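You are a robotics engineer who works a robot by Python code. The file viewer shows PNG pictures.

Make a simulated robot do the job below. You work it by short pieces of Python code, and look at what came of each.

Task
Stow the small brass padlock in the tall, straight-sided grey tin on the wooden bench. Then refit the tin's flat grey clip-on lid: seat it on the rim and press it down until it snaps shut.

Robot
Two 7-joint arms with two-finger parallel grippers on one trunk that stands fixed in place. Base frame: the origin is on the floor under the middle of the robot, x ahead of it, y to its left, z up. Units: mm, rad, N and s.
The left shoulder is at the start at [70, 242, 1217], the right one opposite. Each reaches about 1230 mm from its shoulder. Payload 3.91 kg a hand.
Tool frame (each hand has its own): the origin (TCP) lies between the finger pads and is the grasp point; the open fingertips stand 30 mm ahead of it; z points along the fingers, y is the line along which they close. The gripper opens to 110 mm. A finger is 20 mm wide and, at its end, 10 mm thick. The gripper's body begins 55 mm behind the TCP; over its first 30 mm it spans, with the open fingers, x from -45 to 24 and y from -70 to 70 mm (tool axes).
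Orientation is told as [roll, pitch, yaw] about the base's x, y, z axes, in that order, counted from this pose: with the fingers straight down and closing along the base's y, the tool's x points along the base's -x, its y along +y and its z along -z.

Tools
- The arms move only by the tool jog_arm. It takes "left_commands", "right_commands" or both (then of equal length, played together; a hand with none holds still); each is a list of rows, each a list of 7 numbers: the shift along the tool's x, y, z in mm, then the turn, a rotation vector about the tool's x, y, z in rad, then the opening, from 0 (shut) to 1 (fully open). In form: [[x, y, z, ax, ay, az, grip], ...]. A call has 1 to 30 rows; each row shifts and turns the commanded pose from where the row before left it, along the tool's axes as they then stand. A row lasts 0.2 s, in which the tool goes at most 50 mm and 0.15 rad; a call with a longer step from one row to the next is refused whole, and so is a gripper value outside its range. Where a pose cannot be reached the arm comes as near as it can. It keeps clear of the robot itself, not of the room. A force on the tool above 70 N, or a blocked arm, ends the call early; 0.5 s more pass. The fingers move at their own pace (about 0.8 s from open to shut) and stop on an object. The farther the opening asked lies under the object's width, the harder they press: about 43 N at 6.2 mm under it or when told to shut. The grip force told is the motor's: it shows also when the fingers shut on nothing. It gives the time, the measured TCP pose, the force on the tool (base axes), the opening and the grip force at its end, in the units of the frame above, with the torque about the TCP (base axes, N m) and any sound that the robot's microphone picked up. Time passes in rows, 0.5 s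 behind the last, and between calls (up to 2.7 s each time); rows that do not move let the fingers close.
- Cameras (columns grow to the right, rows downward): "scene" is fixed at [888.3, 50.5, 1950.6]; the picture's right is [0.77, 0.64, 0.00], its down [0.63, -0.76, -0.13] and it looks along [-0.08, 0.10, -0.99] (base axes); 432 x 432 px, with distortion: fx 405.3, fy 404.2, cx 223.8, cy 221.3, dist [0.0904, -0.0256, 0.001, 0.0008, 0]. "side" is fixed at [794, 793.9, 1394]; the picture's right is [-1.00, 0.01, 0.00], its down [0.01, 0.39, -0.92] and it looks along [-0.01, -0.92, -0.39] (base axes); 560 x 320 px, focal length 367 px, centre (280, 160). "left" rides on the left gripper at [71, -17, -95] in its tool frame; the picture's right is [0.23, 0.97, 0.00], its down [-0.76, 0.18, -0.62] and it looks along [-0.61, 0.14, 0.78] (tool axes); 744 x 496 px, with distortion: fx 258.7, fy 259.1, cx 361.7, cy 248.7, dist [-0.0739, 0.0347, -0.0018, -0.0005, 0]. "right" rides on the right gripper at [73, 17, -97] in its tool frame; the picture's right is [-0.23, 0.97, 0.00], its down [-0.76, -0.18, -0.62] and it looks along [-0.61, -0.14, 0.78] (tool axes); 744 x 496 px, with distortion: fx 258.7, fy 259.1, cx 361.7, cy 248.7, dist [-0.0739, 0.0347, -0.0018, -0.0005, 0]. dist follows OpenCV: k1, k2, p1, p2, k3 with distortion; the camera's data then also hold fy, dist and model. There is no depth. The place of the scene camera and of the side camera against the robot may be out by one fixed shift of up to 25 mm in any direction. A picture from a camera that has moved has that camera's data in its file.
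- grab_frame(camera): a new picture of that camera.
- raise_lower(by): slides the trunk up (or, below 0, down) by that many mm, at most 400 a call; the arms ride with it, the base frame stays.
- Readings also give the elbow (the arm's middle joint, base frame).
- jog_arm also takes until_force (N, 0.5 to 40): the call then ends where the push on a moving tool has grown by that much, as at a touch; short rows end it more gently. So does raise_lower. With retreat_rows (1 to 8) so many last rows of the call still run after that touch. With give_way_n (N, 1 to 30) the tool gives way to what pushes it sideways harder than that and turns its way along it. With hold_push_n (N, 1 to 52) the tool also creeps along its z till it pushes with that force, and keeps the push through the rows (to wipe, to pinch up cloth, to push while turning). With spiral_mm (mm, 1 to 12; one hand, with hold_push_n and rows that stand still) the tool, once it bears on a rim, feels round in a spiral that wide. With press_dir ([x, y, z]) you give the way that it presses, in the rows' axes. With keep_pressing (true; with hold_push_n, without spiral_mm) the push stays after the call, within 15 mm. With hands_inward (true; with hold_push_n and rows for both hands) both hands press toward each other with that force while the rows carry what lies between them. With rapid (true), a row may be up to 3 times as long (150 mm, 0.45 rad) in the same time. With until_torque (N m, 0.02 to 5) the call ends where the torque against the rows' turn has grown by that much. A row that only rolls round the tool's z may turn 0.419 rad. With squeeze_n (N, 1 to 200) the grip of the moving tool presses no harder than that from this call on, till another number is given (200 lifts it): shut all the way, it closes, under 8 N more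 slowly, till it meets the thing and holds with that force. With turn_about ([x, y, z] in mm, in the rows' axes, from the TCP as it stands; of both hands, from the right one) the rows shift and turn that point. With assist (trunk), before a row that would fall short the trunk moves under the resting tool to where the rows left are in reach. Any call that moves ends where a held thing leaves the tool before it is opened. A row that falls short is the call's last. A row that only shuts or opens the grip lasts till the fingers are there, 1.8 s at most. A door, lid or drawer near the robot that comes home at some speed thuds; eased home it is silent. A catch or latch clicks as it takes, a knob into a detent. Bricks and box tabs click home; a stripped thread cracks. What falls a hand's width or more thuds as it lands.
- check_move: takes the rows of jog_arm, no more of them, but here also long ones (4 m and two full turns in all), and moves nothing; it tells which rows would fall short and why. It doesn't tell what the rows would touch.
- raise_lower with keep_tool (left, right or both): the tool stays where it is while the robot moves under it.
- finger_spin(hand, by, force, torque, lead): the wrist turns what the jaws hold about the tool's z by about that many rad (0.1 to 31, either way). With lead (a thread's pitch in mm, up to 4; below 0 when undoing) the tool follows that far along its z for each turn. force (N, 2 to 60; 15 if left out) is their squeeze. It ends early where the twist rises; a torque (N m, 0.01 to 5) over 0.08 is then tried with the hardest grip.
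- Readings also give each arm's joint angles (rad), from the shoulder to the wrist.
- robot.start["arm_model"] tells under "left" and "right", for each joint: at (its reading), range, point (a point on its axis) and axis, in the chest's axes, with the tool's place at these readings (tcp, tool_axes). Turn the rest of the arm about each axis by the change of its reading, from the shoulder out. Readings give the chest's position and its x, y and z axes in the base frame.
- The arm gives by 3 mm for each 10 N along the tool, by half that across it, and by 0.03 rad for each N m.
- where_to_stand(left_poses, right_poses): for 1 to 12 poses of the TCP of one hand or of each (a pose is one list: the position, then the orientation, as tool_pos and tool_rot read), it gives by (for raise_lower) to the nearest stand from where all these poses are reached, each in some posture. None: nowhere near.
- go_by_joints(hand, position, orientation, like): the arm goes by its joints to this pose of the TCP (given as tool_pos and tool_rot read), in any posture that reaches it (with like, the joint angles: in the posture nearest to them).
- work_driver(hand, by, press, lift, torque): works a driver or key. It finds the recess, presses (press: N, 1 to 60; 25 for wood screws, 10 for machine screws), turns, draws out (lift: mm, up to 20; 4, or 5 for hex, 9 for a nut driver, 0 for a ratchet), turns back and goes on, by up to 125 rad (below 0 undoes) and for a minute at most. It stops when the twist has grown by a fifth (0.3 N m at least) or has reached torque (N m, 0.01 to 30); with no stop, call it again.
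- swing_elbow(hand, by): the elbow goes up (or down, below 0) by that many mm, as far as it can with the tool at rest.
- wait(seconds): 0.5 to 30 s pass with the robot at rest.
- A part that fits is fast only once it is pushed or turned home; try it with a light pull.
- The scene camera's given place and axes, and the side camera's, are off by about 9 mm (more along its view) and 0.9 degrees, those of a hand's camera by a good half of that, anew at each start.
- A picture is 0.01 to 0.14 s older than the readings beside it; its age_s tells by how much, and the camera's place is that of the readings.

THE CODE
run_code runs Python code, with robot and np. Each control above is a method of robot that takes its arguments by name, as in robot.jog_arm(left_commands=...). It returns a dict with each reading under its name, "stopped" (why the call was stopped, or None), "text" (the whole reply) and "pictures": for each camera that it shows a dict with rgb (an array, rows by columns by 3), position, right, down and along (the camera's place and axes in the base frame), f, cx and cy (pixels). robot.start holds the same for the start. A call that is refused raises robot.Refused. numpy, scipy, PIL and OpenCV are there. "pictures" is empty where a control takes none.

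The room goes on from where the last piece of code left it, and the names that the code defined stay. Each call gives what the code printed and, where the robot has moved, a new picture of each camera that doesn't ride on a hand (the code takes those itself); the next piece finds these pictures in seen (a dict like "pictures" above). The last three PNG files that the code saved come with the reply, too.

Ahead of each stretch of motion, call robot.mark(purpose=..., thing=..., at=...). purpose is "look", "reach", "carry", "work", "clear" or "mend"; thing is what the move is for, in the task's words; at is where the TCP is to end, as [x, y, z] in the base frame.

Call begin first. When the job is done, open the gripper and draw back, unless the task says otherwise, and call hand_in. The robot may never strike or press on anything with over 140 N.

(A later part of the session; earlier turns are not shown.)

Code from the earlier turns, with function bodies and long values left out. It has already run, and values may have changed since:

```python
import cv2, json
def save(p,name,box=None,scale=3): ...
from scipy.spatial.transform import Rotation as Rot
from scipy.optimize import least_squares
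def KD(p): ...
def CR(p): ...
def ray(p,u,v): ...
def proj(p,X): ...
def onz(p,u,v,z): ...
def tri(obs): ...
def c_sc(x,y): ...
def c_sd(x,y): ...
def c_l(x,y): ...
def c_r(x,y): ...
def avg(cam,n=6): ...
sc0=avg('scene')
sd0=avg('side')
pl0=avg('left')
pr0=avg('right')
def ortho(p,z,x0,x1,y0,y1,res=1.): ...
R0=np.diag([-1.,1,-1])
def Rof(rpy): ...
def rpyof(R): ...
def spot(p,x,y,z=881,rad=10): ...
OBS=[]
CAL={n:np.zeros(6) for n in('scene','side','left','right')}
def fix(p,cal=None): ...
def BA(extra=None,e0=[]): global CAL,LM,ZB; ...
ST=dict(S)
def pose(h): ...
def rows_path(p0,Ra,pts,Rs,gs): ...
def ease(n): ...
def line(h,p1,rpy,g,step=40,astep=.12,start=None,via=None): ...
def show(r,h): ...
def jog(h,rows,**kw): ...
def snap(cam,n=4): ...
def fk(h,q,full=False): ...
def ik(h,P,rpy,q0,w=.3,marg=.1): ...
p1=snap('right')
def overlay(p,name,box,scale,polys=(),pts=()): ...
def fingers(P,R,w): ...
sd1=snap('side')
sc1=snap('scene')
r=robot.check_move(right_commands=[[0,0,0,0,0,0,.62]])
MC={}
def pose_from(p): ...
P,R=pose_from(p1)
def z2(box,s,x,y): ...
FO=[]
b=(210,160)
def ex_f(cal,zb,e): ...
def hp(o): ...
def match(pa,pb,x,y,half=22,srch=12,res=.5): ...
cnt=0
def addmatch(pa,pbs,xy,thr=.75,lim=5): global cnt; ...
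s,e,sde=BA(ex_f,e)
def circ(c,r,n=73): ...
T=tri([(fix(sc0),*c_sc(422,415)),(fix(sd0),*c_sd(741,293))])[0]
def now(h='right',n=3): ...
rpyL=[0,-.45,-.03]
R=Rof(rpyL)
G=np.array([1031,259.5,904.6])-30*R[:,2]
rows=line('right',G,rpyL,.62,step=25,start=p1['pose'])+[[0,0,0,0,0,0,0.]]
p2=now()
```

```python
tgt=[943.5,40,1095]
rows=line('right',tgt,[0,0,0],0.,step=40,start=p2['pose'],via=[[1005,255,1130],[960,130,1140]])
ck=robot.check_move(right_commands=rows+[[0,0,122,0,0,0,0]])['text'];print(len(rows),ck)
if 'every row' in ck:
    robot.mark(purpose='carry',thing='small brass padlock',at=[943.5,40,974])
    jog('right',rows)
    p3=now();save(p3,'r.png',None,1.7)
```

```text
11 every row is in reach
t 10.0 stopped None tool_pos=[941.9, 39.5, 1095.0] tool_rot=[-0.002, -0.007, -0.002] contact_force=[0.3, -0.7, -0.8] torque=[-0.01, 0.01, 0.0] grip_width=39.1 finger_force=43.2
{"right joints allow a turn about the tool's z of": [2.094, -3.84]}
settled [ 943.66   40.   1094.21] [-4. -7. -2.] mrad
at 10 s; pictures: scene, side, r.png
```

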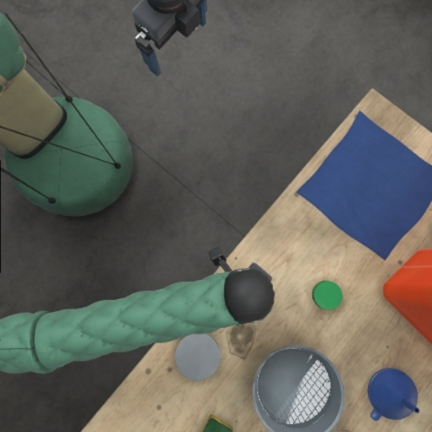

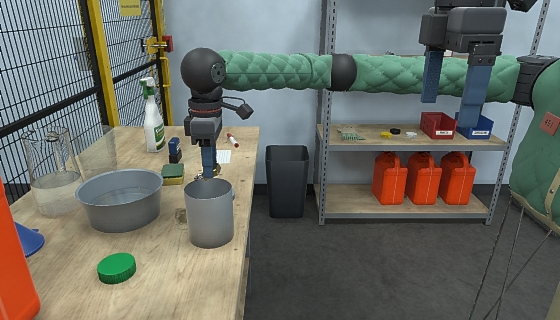

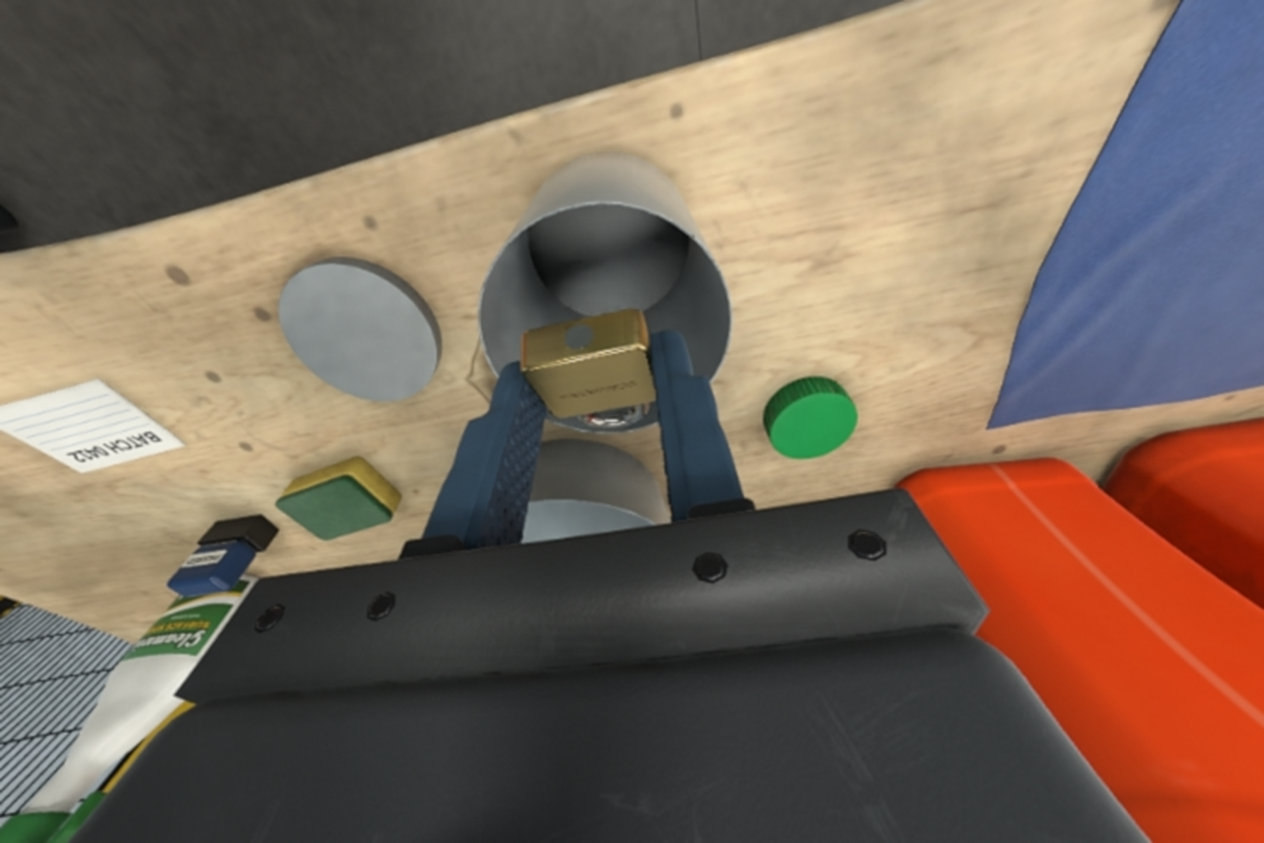

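```python
for k in('S2','S3','S4','S5','S6','S7'):
    uv=spot(fix(p3),*LM[k][:2],z=ZB,rad=7 if k in('S6','S7') else 11);print(k,uv-proj(fix(p3),LM[k])[0]);OBS.append((k,p3,uv))
addmatch(p3,[p1,p2,sd0,sc0],[(1000,160),(965,170),(1030,190),(980,220),(990,295)])
addmatch(p2,[p1,p3],[(985,200),(975,250),(985,295),(1000,165)])
s,e,sde=BA(ex_f,e);print(e)
T=tri([(fix(sc0),*c_sc(422,415)),(fix(sd0),*c_sd(741,293))])[0]
L=tri([(fix(sc0),*c_sc(215,704)),(fix(pl0),*c_l(199,209)),(fix(pr0),*c_r(162,254))])[0]
print(T,L)
overlay(p3,'r.png',(270,80,450,270),5.5,[circ(T,53),circ([T[0],T[1],ZB],53)])
overlay(p3,'l.png',(150,140,280,250),8,[circ(L,56),circ([L[0],L[1],ZB],56)])
sd3=snap('side');overlay(sd3,'side.png',(160,100,270,220),8,fingers(*p3['pose'],39.1))
```

```text
S2 [0.78 1.21]
S3 [0.76 1.07]
S4 [0.31 0.87]
S5 [0.08 0.6 ]
S6 [0.75 0.99]
S7 [0.91 1.34]
cost 81.7286089979228 226 shift [  2.85 -12.96   4.04] zb 896.6000239478676 0.47690391630186413 lm sd [1.   0.88]
scene [-5.51  9.7   4.87] [ 0.05  0.2  -0.88]
side [ -4.09 -13.21  15.63] [ 0.01 -0.19 -0.3 ]
left [  0.35  -3.07 -12.35] [-0.1   0.1   0.32]
right [ 6.65 -6.98 -2.22] [-0.96  0.35 -0.3 ]
[ 9.54  0.78 32.86]
[ 952.92   40.62 1022.3 ] [ 972.99 -150.1   907.74]
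at 10 s; pictures: r.png, l.png, side.png
```

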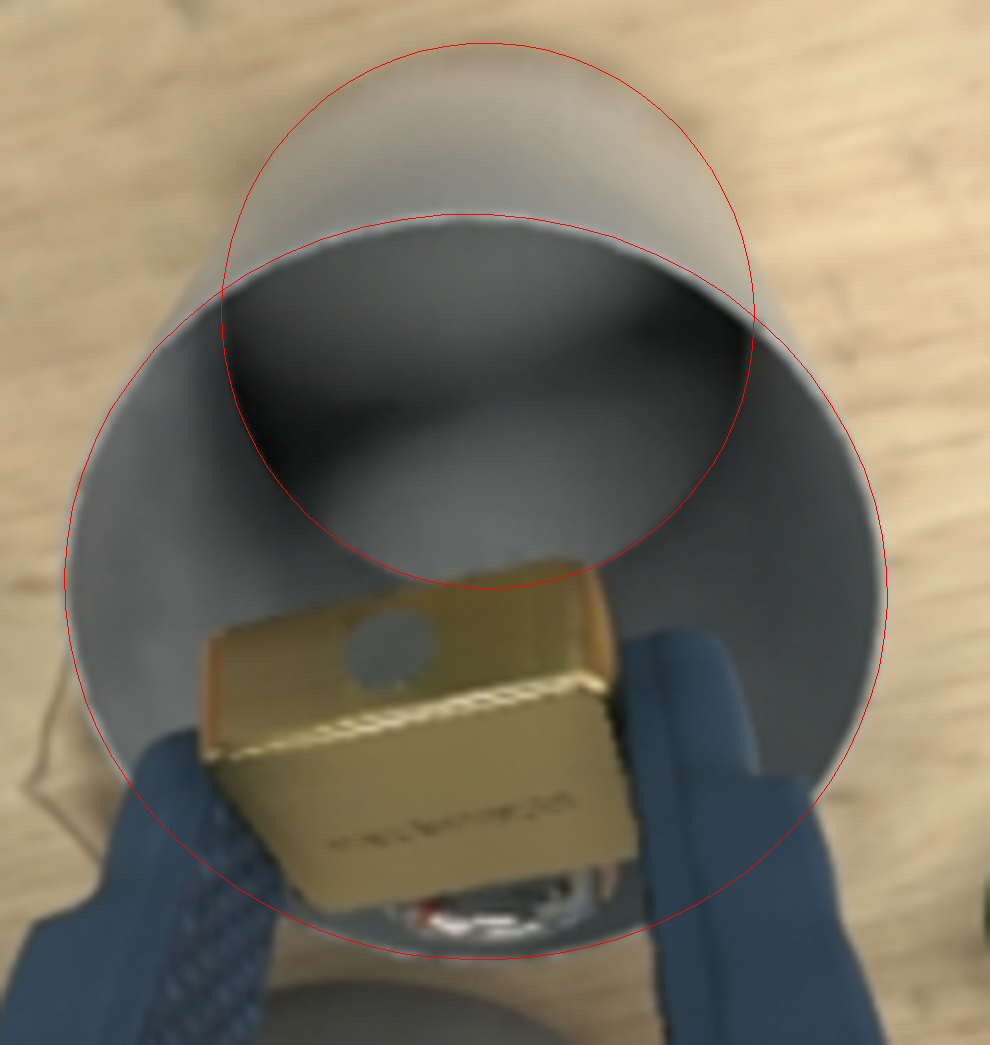

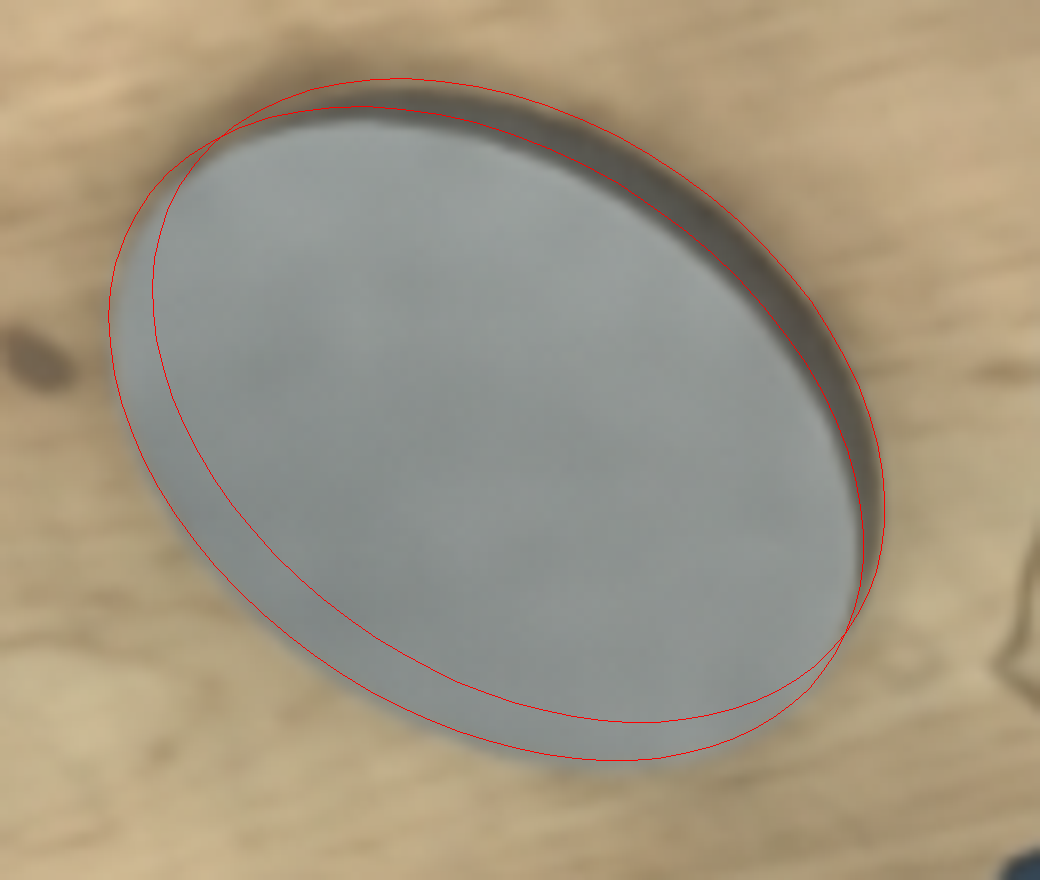

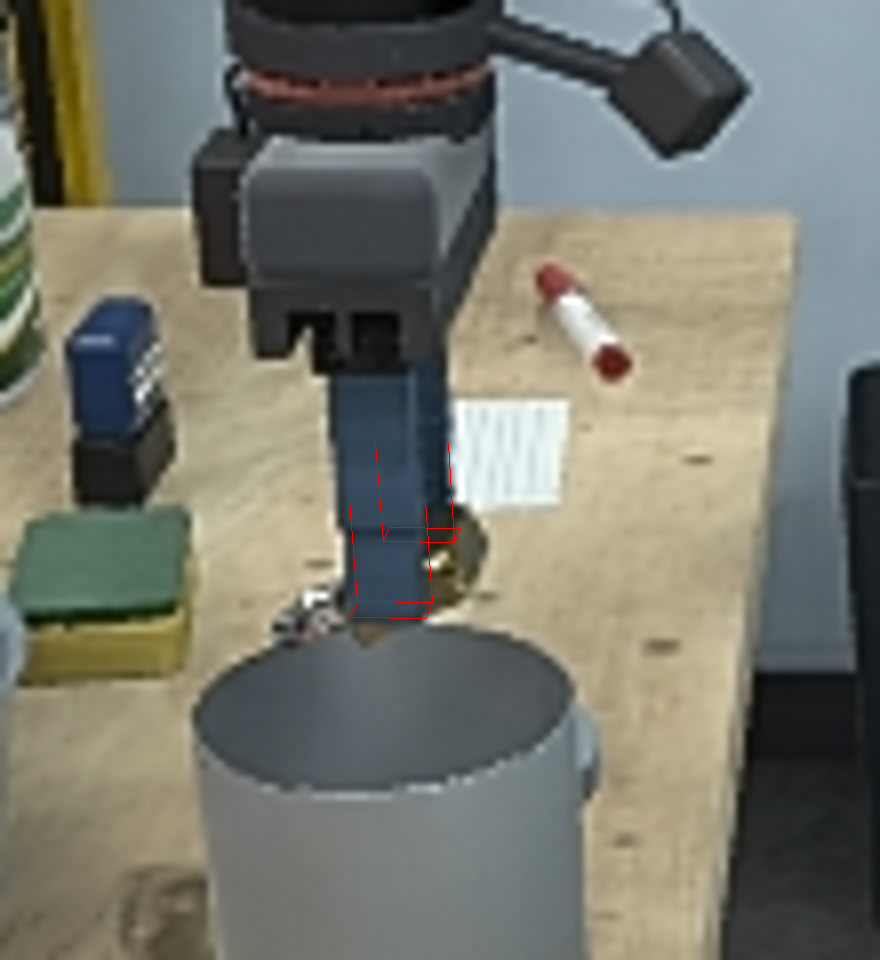

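```python
rows=line('right',[944.5,40.4,974],[0,0,0],0.,step=22,start=p3['pose'])
jog('right',rows)
p4=now();save(p4,'r.png',None,1.5)
sd4=snap('side');overlay(sd4,'side.png',(160,130,270,260),8,fingers(*p4['pose'],39.1))
```

```text
t 12.5 stopped None tool_pos=[942.5, 40.8, 974.9] tool_rot=[0.001, 0.002, -0.002] contact_force=[-0.6, -0.2, -1.6] torque=[-0.01, -0.04, 0.0] grip_width=39.1 finger_force=43.2
{"right joints allow a turn about the tool's z of": [2.094, -3.84]}
settled [944.4   40.35 974.92] [ 3. -1. -3.] mrad
at 13 s; pictures: scene, side, r.png, side.png
```

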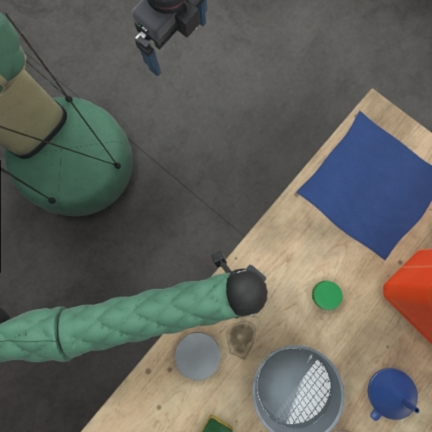

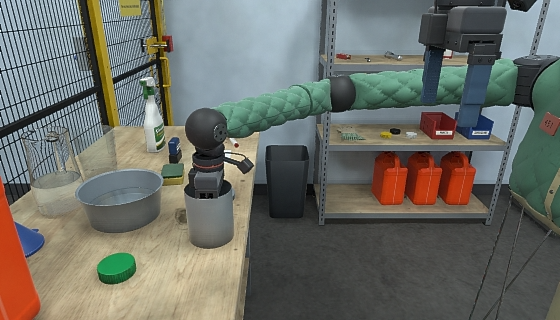

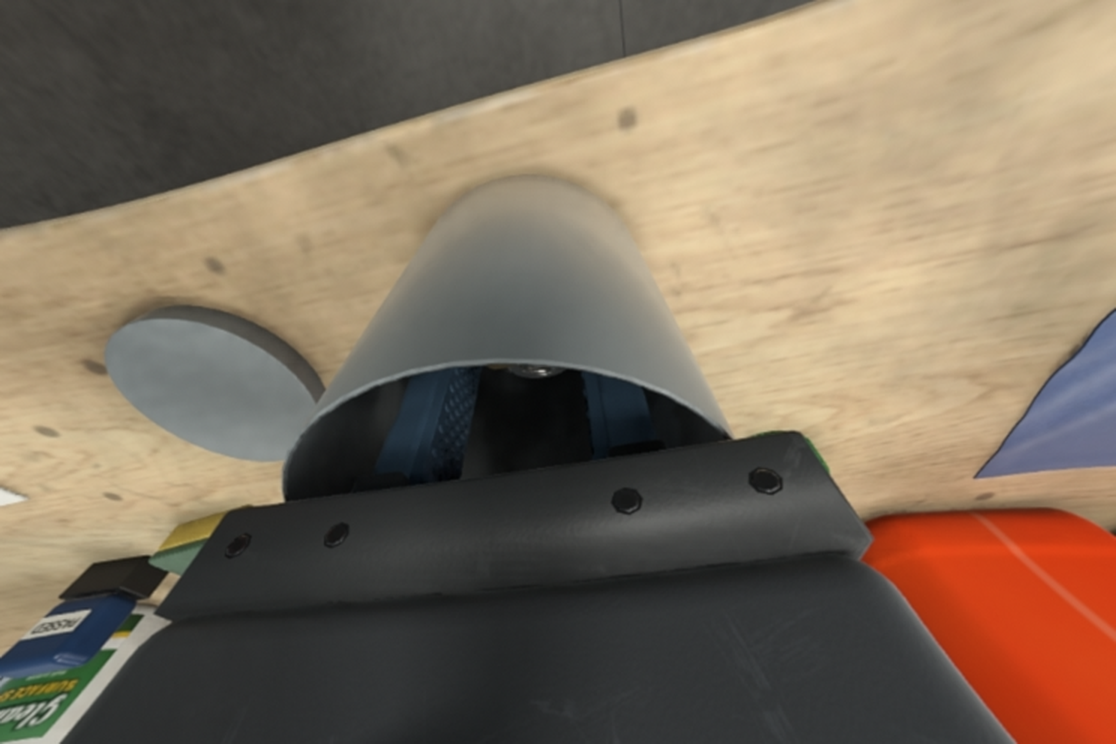

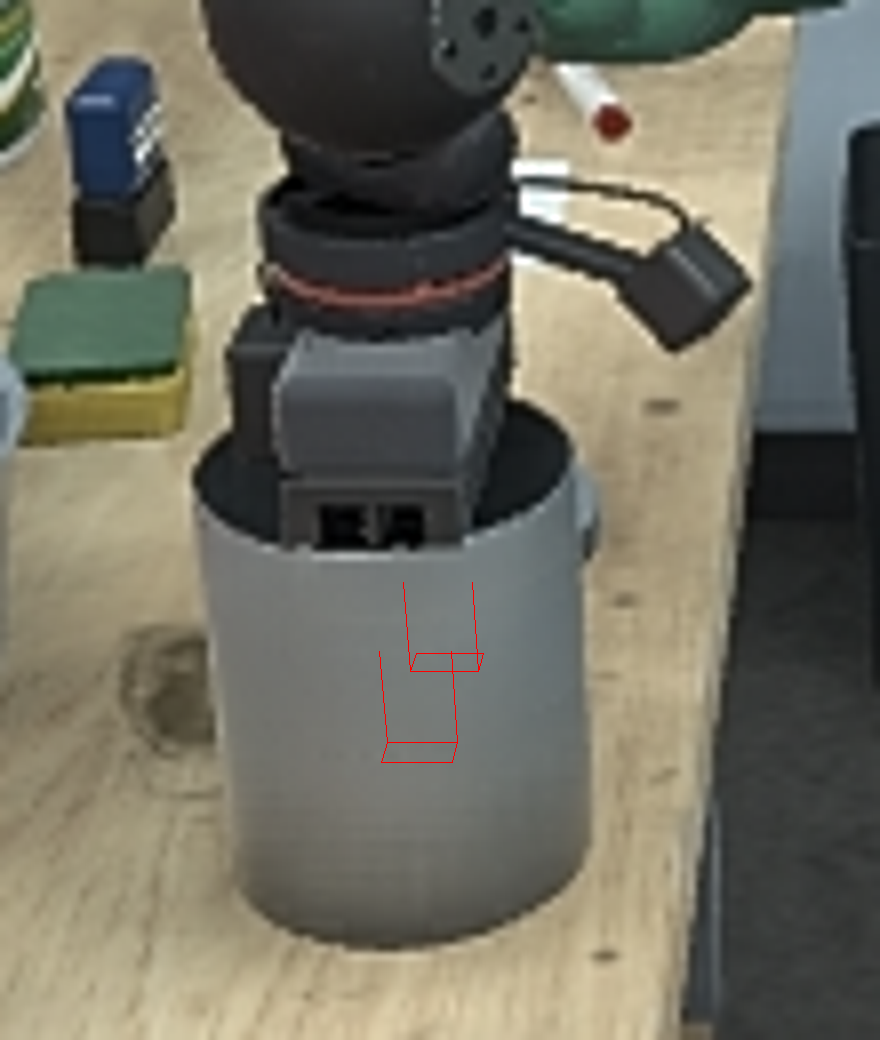

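```python
robot.mark(purpose='clear',thing='small brass padlock',at=[944.5,40.4,1075])
rows=[[0,0,0,0,0,0,.45]]+line('right',[944.5,40.4,1075],[0,0,0],.45,step=35,start=p4['pose'])
r=jog('right',rows);print(r['text'][-300:])
p5=now();save(p5,'r.png',None,1.7)
```

```text
t 14.2 stopped None tool_pos=[944.7, 42.0, 1074.2] tool_rot=[0.0, 0.005, 0.008] contact_force=[0.1, 0.1, -0.1] torque=[-0.01, 0.0, -0.02] grip_width=49.2 finger_force=0.0
{"right joints allow a turn about the tool's z of": [2.094, -3.84]}
7, -1.422, 1.164, 1.496, -1.693, 0.913]
right_elbow: [602.9, -332.5, 1214.1]
right joints allow a turn about the tool's z of: [2.094, -3.84]
trunk travel left (down, up): [-662.0, 278.0]
chest position: [10.8, 3.2, 1216.3]
chest axes: [[1.0, 0.0, -0.0093], [0.0, 1.0, -0.0025], [0.0093, 0.0025, 1.0]]
settled [ 945.28   40.97 1074.29] [1. 0. 7.] mrad
at 14 s; pictures: scene, side, r.png
```

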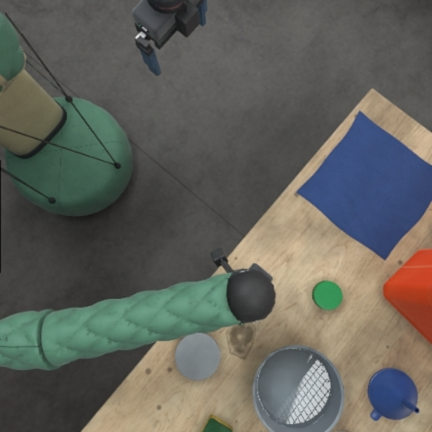

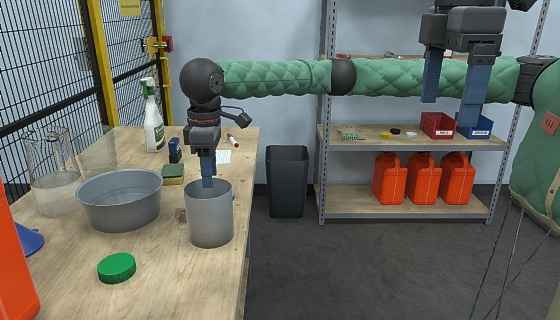

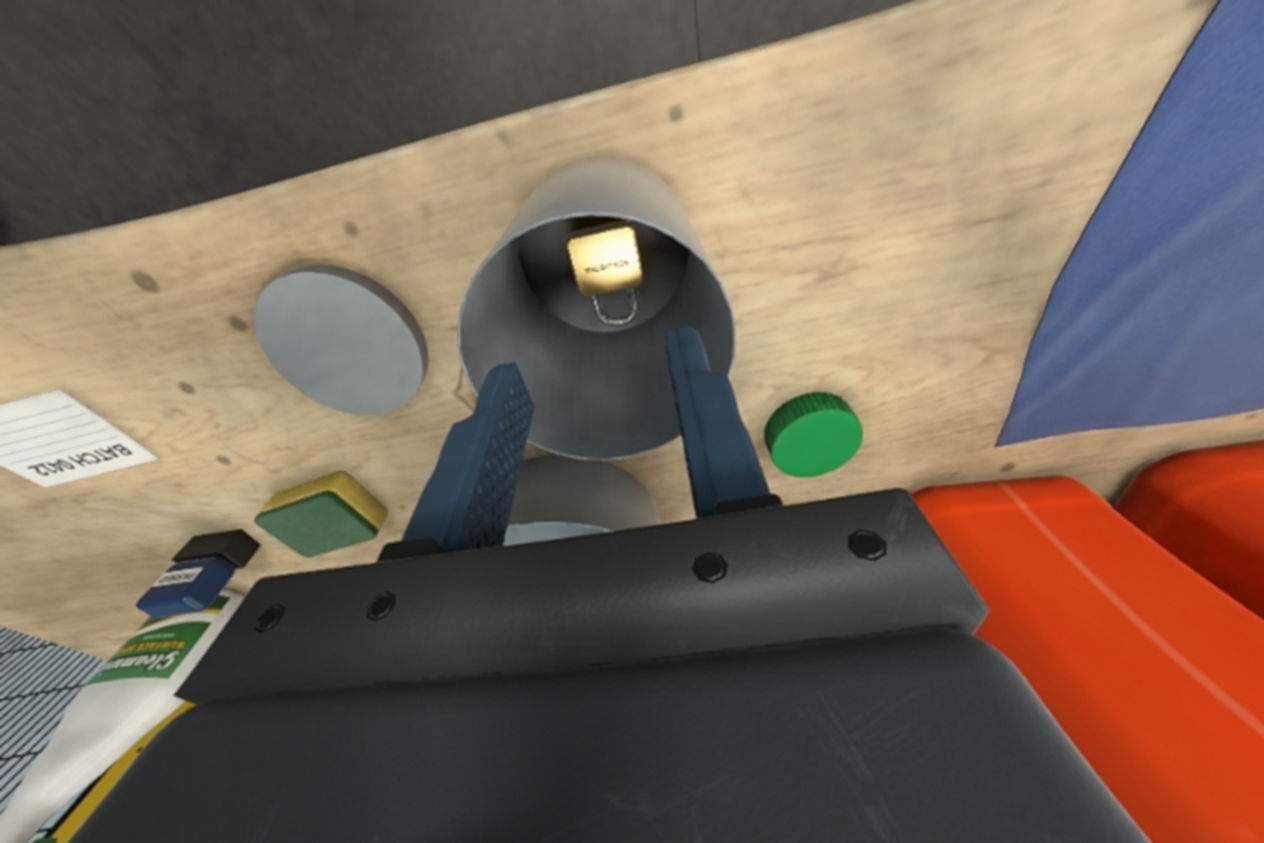

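```python
for p in (p4,p5):
    for k in('S2','S3','S4','S5','S6','S7'):
        u=proj(fix(p),LM[k])[0]
        if u[0]<20: continue
        uv=spot(fix(p),*LM[k][:2],z=ZB,rad=7 if k in('S6','S7') else 11);OBS.append((k,p,uv))
addmatch(p5,[p1,p2,p3,p4],[(1000,165),(965,175),(930,180),(980,220),(990,295),(920,260)])
HP=[pr0,p1,p2,p3,p4,p5]
for i,p in enumerate(HP): p['id']='h%d'%i;CAL.setdefault(p['id'],np.zeros(6))
def fix(p,cal=None):
    cal=cal or CAL;c=cal[p['cam']]+(cal[p['id']] if p.get('id') in cal else 0);M=CR(p);q=dict(p)
    q['position']=p['position']+M.T@c[:3]
    q['right'],q['down'],q['along']=(M.T@Rot.from_rotvec(c[3:]).as_matrix()).T;return q
def ex_f(cal,zb,e):
    r=[]
    for p,(P,R),xs,y,uv,sg in FO:
        p=dict(p);p.pop('id',None)
        r+=list((proj(fix(p,cal),P+R@[xs*e[0],y+np.sign(y)*e[1],e[2]])[0]-uv)/sg)
    return r+[(e[0]-9)/1,e[1]/1,(e[2]-30)/.7]
def BA(extra=None,e0=[]):
    global CAL,LM,ZB
    names=sorted({o[0] for o in OBS});cn=list(CAL);N=6*len(cn)
    init={k:np.mean([onz(fix(p),*uv,ZB)[:2] for kk,p,uv in OBS if kk==k],0) for k in names}
    x0=np.concatenate([np.concatenate([CAL[n] for n in cn]),np.zeros(3),[ZB],np.concatenate([init[k] for k in names]),e0])
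    grp={}
    for k,p,uv in OBS: grp.setdefault(id(p),[p,[],[]]);grp[id(p)][1].append(k);grp[id(p)][2].append(uv)
    def un(x):
        return {n:x[6*i:6*i+6] for i,n in enumerate(cn)},x[N:N+3],x[N+3],{k:np.r_[x[N+4+2*i:N+6+2*i],x[N+3]] for i,k in enumerate(names)},x[N+4+2*len(names):]
    def res(x):
        cal,sh,zb,lm,e=un(x);r=[]
        for p,ks,uvs in grp.values():
            r+=list(((proj(fix(p,cal),[lm[k] for k in ks])-uvs)/np.array([1. if k=='cloth' else .3 for k in ks])[:,None]).ravel())
        for n,p in(('scene',sc0),('side',sd0)):
            r+=list((cal[n][:3]-CR(p)@sh)/[5,5,10])+list(cal[n][3:]/.01)
        for n in('left','right'): r+=list(cal[n][:3]/[4,4,8])+list(cal[n][3:]/.007)
        for n in cn[4:]: r+=list(cal[n][:3]/.5)+list(cal[n][3:]/.002)
        r+=list(sh/12)
        if extra: r+=list(extra(cal,zb,e))
        return np.array(r)
    s=least_squares(res,x0,x_scale='jac',loss='soft_l1',f_scale=2,max_nfev=25)
    CAL,sh,ZB,LM,e=un(s.x);sd_=np.sqrt(np.diag(np.linalg.inv(s.jac.T@s.jac)))
    print('cost',s.cost,len(s.fun),'shift',sh,'zb',ZB,sd_[N+3])
    for n in cn: print(n,CAL[n][:3],np.degrees(CAL[n][3:]))
    return s,e,sd_[N+4+2*len(names):]
s,e,sde=BA(ex_f,e);print(e)
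from scipy.ndimage import map_coordinates,gaussian_filter1d
def edgepts(p,c,r,angs,mode='chroma',span=5):
    q=fix(p);im=np.asarray(p['rgb'],float);out=[]
    ch={'chroma':(im[...,0]-im[...,2]),'dark':-im.mean(2),'bright':im.mean(2),'ridge':im.mean(2)}[mode]
    rr=np.arange(r-span,r+span,.1)
    for a in np.radians(angs):
        X=np.array(c)+np.c_[rr*np.cos(a),rr*np.sin(a),0*rr];uv=proj(q,X)
        v=map_coordinates(ch,[uv[:,1],uv[:,0]],order=3)
        g=gaussian_filter1d(v,3,order=0 if mode=='ridge' else 1);i=g.argmax()
        if 3<i<len(rr)-4: out.append(uv[i])
    return np.array(out)
def cres(p,uv,c,r,cal=None):
    q=fix(p,cal);K,D=KD(q);xy=cv2.undistortPointsIter(uv[:,None,:].copy(),K,D,None,None,(3,50,1e-8))[:,0]
    d=np.c_[xy,np.ones(len(xy))]@CR(q);X=q['position']+d*((c[2]-q['position'][2])/d[:,2])[:,None]
    return np.hypot(X[:,0]-c[0],X[:,1]-c[1])-r
def fitc(data,c,r,fixz=False):
    f=lambda x:np.concatenate([cres(p,uv,[x[0],x[1],c[2] if fixz else x[2]],x[3]) for p,uv in data])
    s=least_squares(f,np.r_[c,r],loss='soft_l1',f_scale=.3);return s.x,np.median(np.abs(s.fun))
def lid_edges(p,L,r=56):
    d=fix(p)['position']-L;a0=np.degrees(np.arctan2(d[1],d[0]))
    return np.vstack([edgepts(p,L,r,a0+np.arange(-60,61,8),'dark',4),edgepts(p,L,r,a0+np.arange(110,251,8),'chroma',4)])
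L=np.array([973.5,-150,908.5])
LD=[(p,lid_edges(p,L)) for p in(p3,p5,p4,pr0)]+[(sc0,edgepts(sc0,L,56,np.arange(0,360,10)))]
Lf,_=fitc(LD,L,56);print('lid',Lf,_)
for d in LD: print(fitc([d],Lf[:3],56,True))
TD=[(p5,edgepts(p5,T,52,np.r_[np.arange(-20,21,6),np.arange(85,286,8)],'bright',3)),(p3,edgepts(p3,T,52,np.arange(75,290,8),'bright',3)),(p4,edgepts(p4,T,52,np.arange(130,250,6),'bright',3))]
Tf,_=fitc(TD,T,52);print('tin inner',Tf,_)
for d in TD: print(fitc([d],Tf[:3],52,True))
```

```text
cost 35.94744541208559 326 shift [  4.04 -13.31   6.37] zb 898.9819639841819 0.8470970202379692
scene [-5.44 11.11  1.93] [ 0.2   0.13 -0.73]
side [ -5.69 -15.4   15.33] [ 0.03  0.01 -0.36]
left [  0.38  -0.95 -15.3 ] [0.02 0.08 0.46]
right [ 6.93 -4.08 -4.94] [-0.55  0.25 -0.23]
h0 [ 0.    0.16 -0.04] [-0.08  0.    0.05]
h1 [-0.01  0.38 -0.19] [-0.07 -0.07 -0.03]
h2 [ 0.05 -0.31  0.32] [0.05 0.1  0.02]
h3 [-0.64 -0.09 -0.07] [0.08 0.   0.01]
h4 [-0.08 -0.37  0.19] [ 0.03  0.   -0.05]
h5 [ 0.56  0.1  -0.35] [-0.02 -0.05  0.03]
[ 9.54  1.02 30.15]
lid [ 971.68 -150.34  911.98   55.45] 0.25542189287474315
(array([ 971.65, -150.55,  911.73,   55.4 ]), np.float64(0.10818409033437604))
(array([ 971.68, -150.5 ,  911.98,   55.38]), np.float64(0.132121038176912))
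(array([ 972.27, -148.91,  911.98,   54.99]), np.float64(0.37825472229395274))
(array([ 971.79, -150.19,  912.67,   55.53]), np.float64(0.19816991379792626))
(array([ 971.19, -150.28,  911.98,   55.78]), np.float64(0.1543200786399268))
tin inner [ 951.51   40.06 1025.84   51.92] 0.10534838367920685
(array([ 951.54,   40.  , 1025.84,   51.89]), np.float64(0.10128070635204978))
(array([ 951.47,   40.14, 1025.8 ,   51.94]), np.float64(0.08762945394745714))
(array([ 950.86,   40.03, 1024.46,   51.34]), np.float64(0.11567540808721688))
at 14 s; pictures: none, as the robot has not moved
```

```python
hov=[947,-150.4,960]
rows=line('right',hov,[0,0,0],1.,step=40,start=p5['pose'],via=[[946,-140,1095],[947,-152,1085]])
P,R=p5['pose']
for r_ in rows:
    P=P+R@r_[:3];R=R@Rot.from_rotvec(r_[3:6]).as_matrix();print(P)
    assert P[1]<-100 or P[2]>1066
robot.mark(purpose='reach',thing="tin's flat grey clip-on lid",at=[950,-150.4,931.5])
jog('right',rows)
p6=now();p6['id']='h6';CAL['h6']=np.zeros(6)
overlay(p6,'r.png',(180,90,540,340),3.2,[circ(Lf[:3],55.4),circ([Lf[0],Lf[1],ZB],55.4)]+fingers(*p6['pose'],p6['gw']))
```

```text
[ 945.33   29.12 1075.63]
[ 945.44    5.39 1078.16]
[ 945.62  -30.25 1081.3 ]
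[ 945.86  -66.   1082.75]
[ 946.16 -101.6  1079.78]
[ 946.55 -132.92 1063.77]
[ 946.84 -147.04 1031.39]
[ 946.97 -150.27  995.78]
[ 947.   -150.51  971.93]
[ 947.  -150.4  960. ]
t 16.7 stopped None tool_pos=[945.0, -149.6, 961.0] tool_rot=[-0.003, 0.007, -0.002] contact_force=[0.7, -0.1, -0.8] torque=[0.02, -0.03, 0.0] grip_width=109.9 finger_force=0.1
{"right joints allow a turn about the tool's z of": [2.269, -3.665]}
settled [ 945.8  -149.99  960.61] [-3.  4. -2.] mrad
at 17 s; pictures: scene, side, r.png
```

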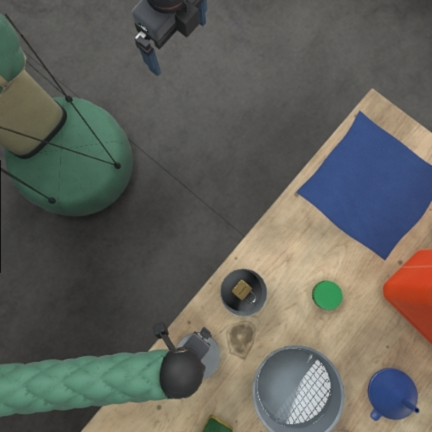

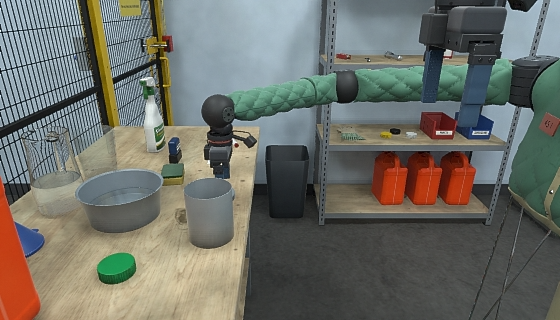

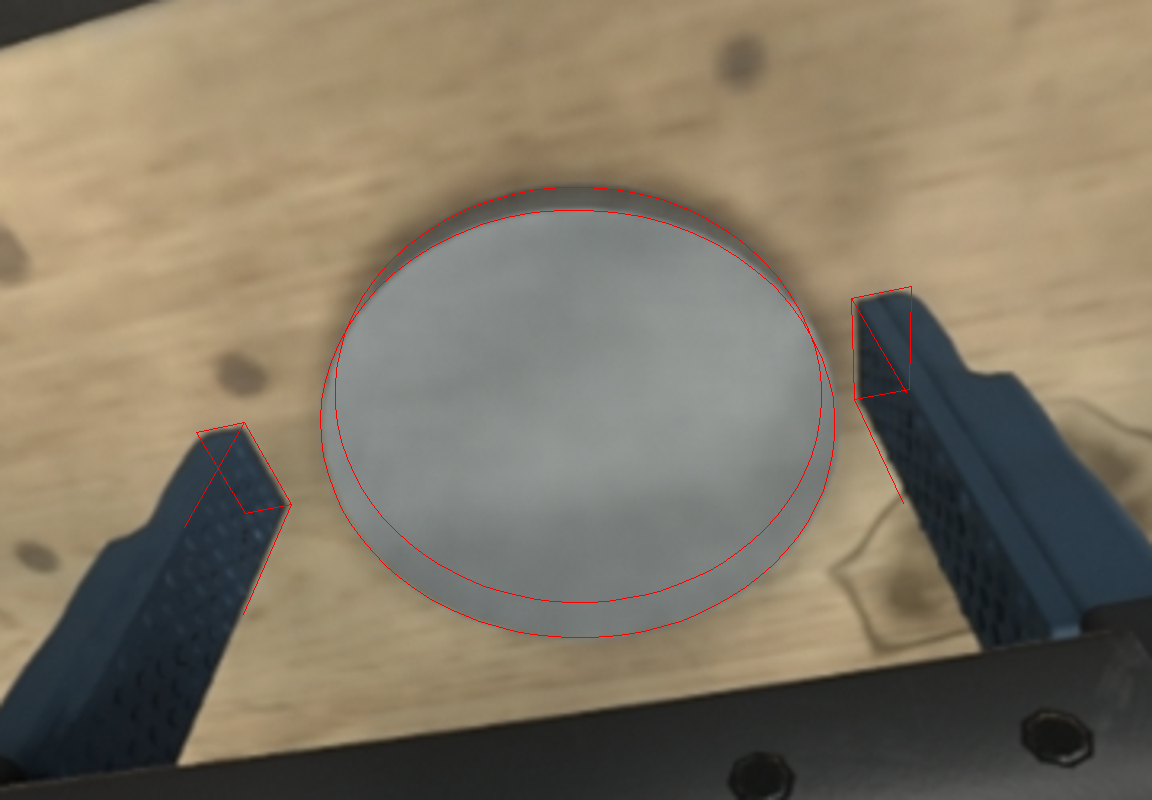

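```python
for k in('S2','S3','S4','S6'):
    uv=spot(fix(p6),*LM[k][:2],z=ZB,rad=7 if k in('S6','S7') else 11);OBS.append((k,p6,uv))
s,e,sde=BA(ex_f,e);print(e)
LD=[(p,lid_edges(p,Lf[:3],55.4)) for p in(p6,p3,p5,p4,pr0)]
Lf,_=fitc(LD,Lf[:3],55.4);print('lid',Lf,_)
for d in LD: print(fitc([d],Lf[:3],56,True))
T=Tf[:3]
TD=[(p5,edgepts(p5,T,52,np.r_[np.arange(-20,21,6),np.arange(85,286,8)],'bright',3)),(p3,edgepts(p3,T,52,np.arange(75,290,8),'bright',3)),(p4,edgepts(p4,T,52,np.arange(130,250,6),'bright',3))]
Tf,_=fitc(TD,T,52);print('tin inner',Tf,_)
sc6=snap('scene');sd6=snap('side')
print('scene tin before/after',fitc([(sc0,edgepts(sc0,T,52.5,np.arange(0,360,10)))],T,52,True),fitc([(sc6,edgepts(sc6,T,52.5,np.arange(0,360,10)))],T,52,True))
```

```text
cost 37.61424744498757 340 shift [  3.89 -13.4    6.37] zb 899.158735176422 0.830673292194403
scene [-5.77 10.92  2.34] [ 0.19  0.15 -0.72]
side [ -5.76 -15.5   15.45] [ 0.02  0.02 -0.36]
left [  0.36  -0.96 -15.25] [0.02 0.08 0.47]
right [ 6.95 -4.07 -4.89] [-0.56  0.24 -0.21]
h0 [ 0.08  0.15 -0.02] [-0.07  0.03  0.04]
h1 [-0.04  0.41 -0.24] [-0.08 -0.07 -0.04]
h2 [ 0.02 -0.25  0.27] [0.05 0.09 0.01]
h3 [-0.53 -0.13 -0.14] [0.09 0.   0.01]
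h4 [ 0.04 -0.43  0.04] [ 0.02 -0.   -0.05]
h5 [ 0.68  0.06 -0.44] [-0.01 -0.05  0.02]
h6 [-0.29  0.13  0.38] [-0.01 -0.01  0.03]
[ 9.53  1.   30.11]
lid [ 971.34 -150.09  912.64   55.32] 0.17264954469811755
(array([ 971.55, -150.09,  912.64,   55.29]), np.float64(0.08619039023484376))
(array([ 971.25, -150.05,  912.64,   55.34]), np.float64(0.13248689093173738))
(array([ 971.25, -150.03,  912.64,   55.27]), np.float64(0.12380629069376425))
(array([ 971.38, -150.19,  912.49,   55.3 ]), np.float64(0.17792608411378907))
(array([ 971.11, -150.08,  913.22,   55.44]), np.float64(0.20830789430375418))
tin inner [ 951.22   40.19 1026.27   51.83] 0.15131545881944675
scene tin before/after (array([ 951.01,   39.77, 1025.93,   52.77]), np.float64(0.18776465552017285)) (array([ 951.56,   39.76, 1025.84,   52.86]), np.float64(0.16470914915021595))
at 17 s; pictures: none, as the robot has not moved
```

```python
P0=np.array([946.4,-150.2,960.3]);Ra=Rof([-.0015,.002,-.001]);Rb=Rof([0,0,0])
rows=rows_path(P0,Ra,[np.array(v) for v in([946.4,-150.1,950],[946.4,-150.1,940],[947.5,-150.1,933],[951,-150.1,931.3],[951,-150.1,931.3])],[Rb]*5,[1]*5)+[[0,0,0,0,0,0,0.]]
jog('right',rows,squeeze_n=25)
p7=now();
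Lg,_=fitc([(p7,lid_edges(p7,Lf[:3],55.3))],Lf[:3],55.3,True);print(Lg,_)
overlay(p7,'r.png',(180,90,540,340),3.2,[circ(Lf[:3],55.3),circ([Lf[0],Lf[1],ZB],55.3)])
```

```text
t 18.5 stopped None tool_pos=[948.4, -149.5, 932.1] tool_rot=[-0.003, 0.006, -0.002] contact_force=[0.6, 0.5, 0.8] torque=[0.03, -0.03, 0.0] grip_width=107.0 finger_force=24.9
{'left_mean force': [0.15, 0.2, 0.21], 'right_mean force': [0.0, -0.04, 0.03], "right joints allow a turn about the tool's z of": [2.269, -3.665]}
settled [ 950.45 -149.38  932.43] [ 1.  3. -1.] mrad
[ 972.97 -149.53  913.22   55.51] 0.23515524254340647
at 19 s; pictures: scene, side, r.png
```

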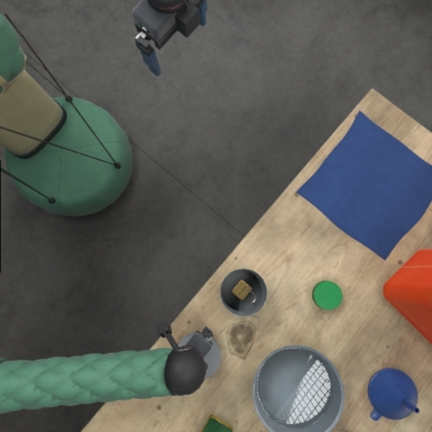

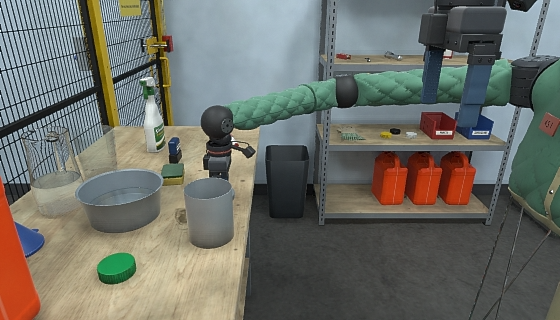

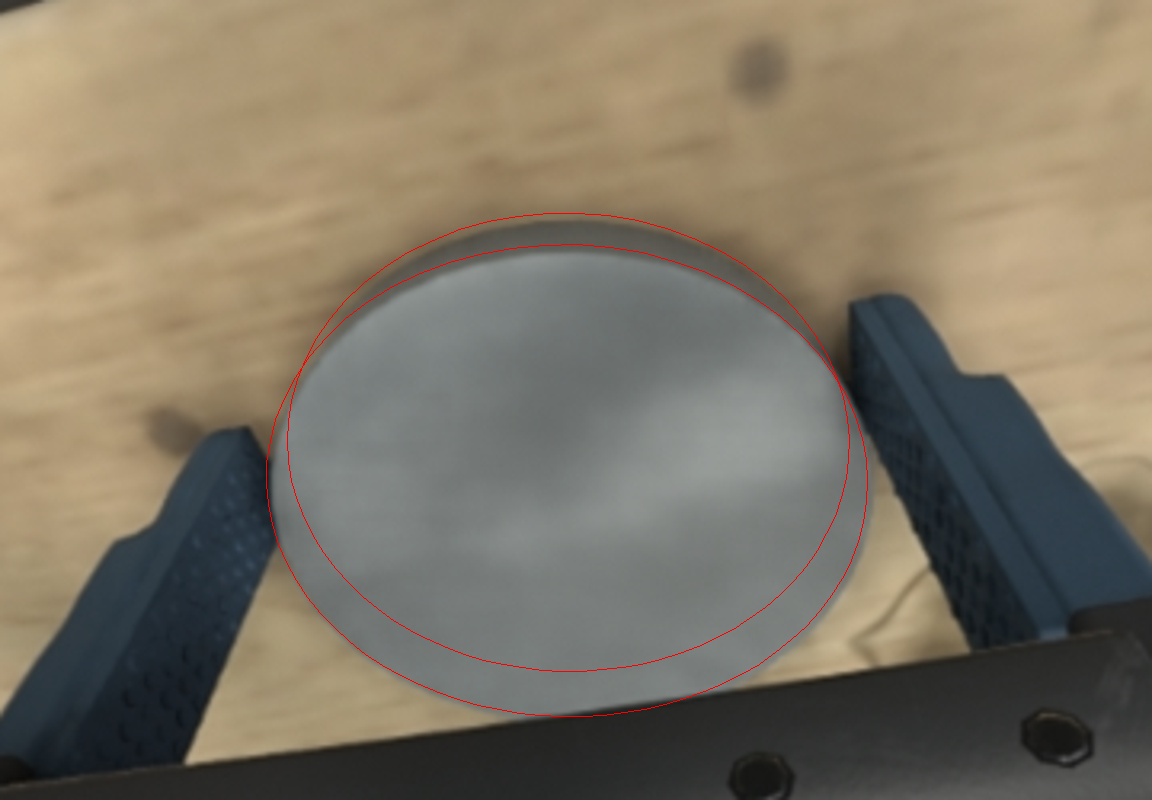

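```python
def toolcam(p):
    # the picture, placed in an upright frame at the TCP
    t,M=MC['right'];q={k:v for k,v in p.items() if k!='id'}
    q['position']=R0@t;q['right'],q['down'],q['along']=M@R0.T;return q
def lid_in_hand(p,c):
    q=toolcam(p);uv=edgepts(q,c,55.3,np.arange(125,231,5),'dark',4)
    s=least_squares(lambda x:cres(q,uv,[x[0],x[1],c[2]],55.3),c[:2],loss='soft_l1',f_scale=.3)
    return np.r_[s.x,c[2]],np.median(np.abs(s.fun)),len(uv)
c7,_,n=lid_in_hand(p7,np.array([22.3,0,-19.5]));print('lid in hand',c7,_,n)
tg=np.array([951.4-c7[0],40.2-c7[1],1070])
robot.mark(purpose='carry',thing="tin's flat grey clip-on lid",at=[float(tg[0]),float(tg[1]),1050.])
r=jog('right',[[0,0,-8,0,0,0,0],[0,0,-17,0,0,0,0]])
p8=now(n=1);c8,_,n=lid_in_hand(p8,c7);print('lid in hand',c8,_,n)
if abs(r['right_grip_width']-107)<.6 and np.linalg.norm(c8-c7)<1:
    rows=line('right',tg,[0,0,0],0.,step=32,start=(np.array([950.6,-149.7,957]),Rof([0,.002,-.001])),via=[[948,-150,1110],[935,-130,1095]])
    P,R=p8['pose']
    for r_ in rows:
        P=P+R@r_[:3];R=R@Rot.from_rotvec(r_[3:6]).as_matrix()
        assert P[1]<-95 or P[2]>1067,P
    jog('right',rows)
p9=now();save(p9,'r.png',(180,60,540,340),3.2)
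sd9=snap('side');save(sd9,'side.png',(160,130,270,260),8)
```

```text
lid in hand [ 22.31   0.18 -19.5 ] 0.06482179106462027 22
t 19.3 stopped None tool_pos=[949.7, -149.7, 956.9] tool_rot=[-0.003, 0.006, -0.002] contact_force=[-0.1, -0.3, -0.9] torque=[0.01, 0.0, 0.02] grip_width=107.0 finger_force=24.9
{"right joints allow a turn about the tool's z of": [2.269, -3.665]}
settled [ 949.78 -149.34  957.98] [-3.  4. -2.] mrad
lid in hand [ 22.4    0.38 -19.5 ] 0.1384458795689767 22
t 22.3 stopped None tool_pos=[928.4, 40.9, 1070.8] tool_rot=[0.0, 0.002, 0.001] contact_force=[0.5, -0.3, -0.5] torque=[0.01, 0.01, 0.01] grip_width=107.0 finger_force=24.7
{"right joints allow a turn about the tool's z of": [2.094, -3.84]}
settled [ 929.27   40.43 1069.64] [ 3. -1. -1.] mrad
at 22 s; pictures: scene, side, r.png, side.png
```

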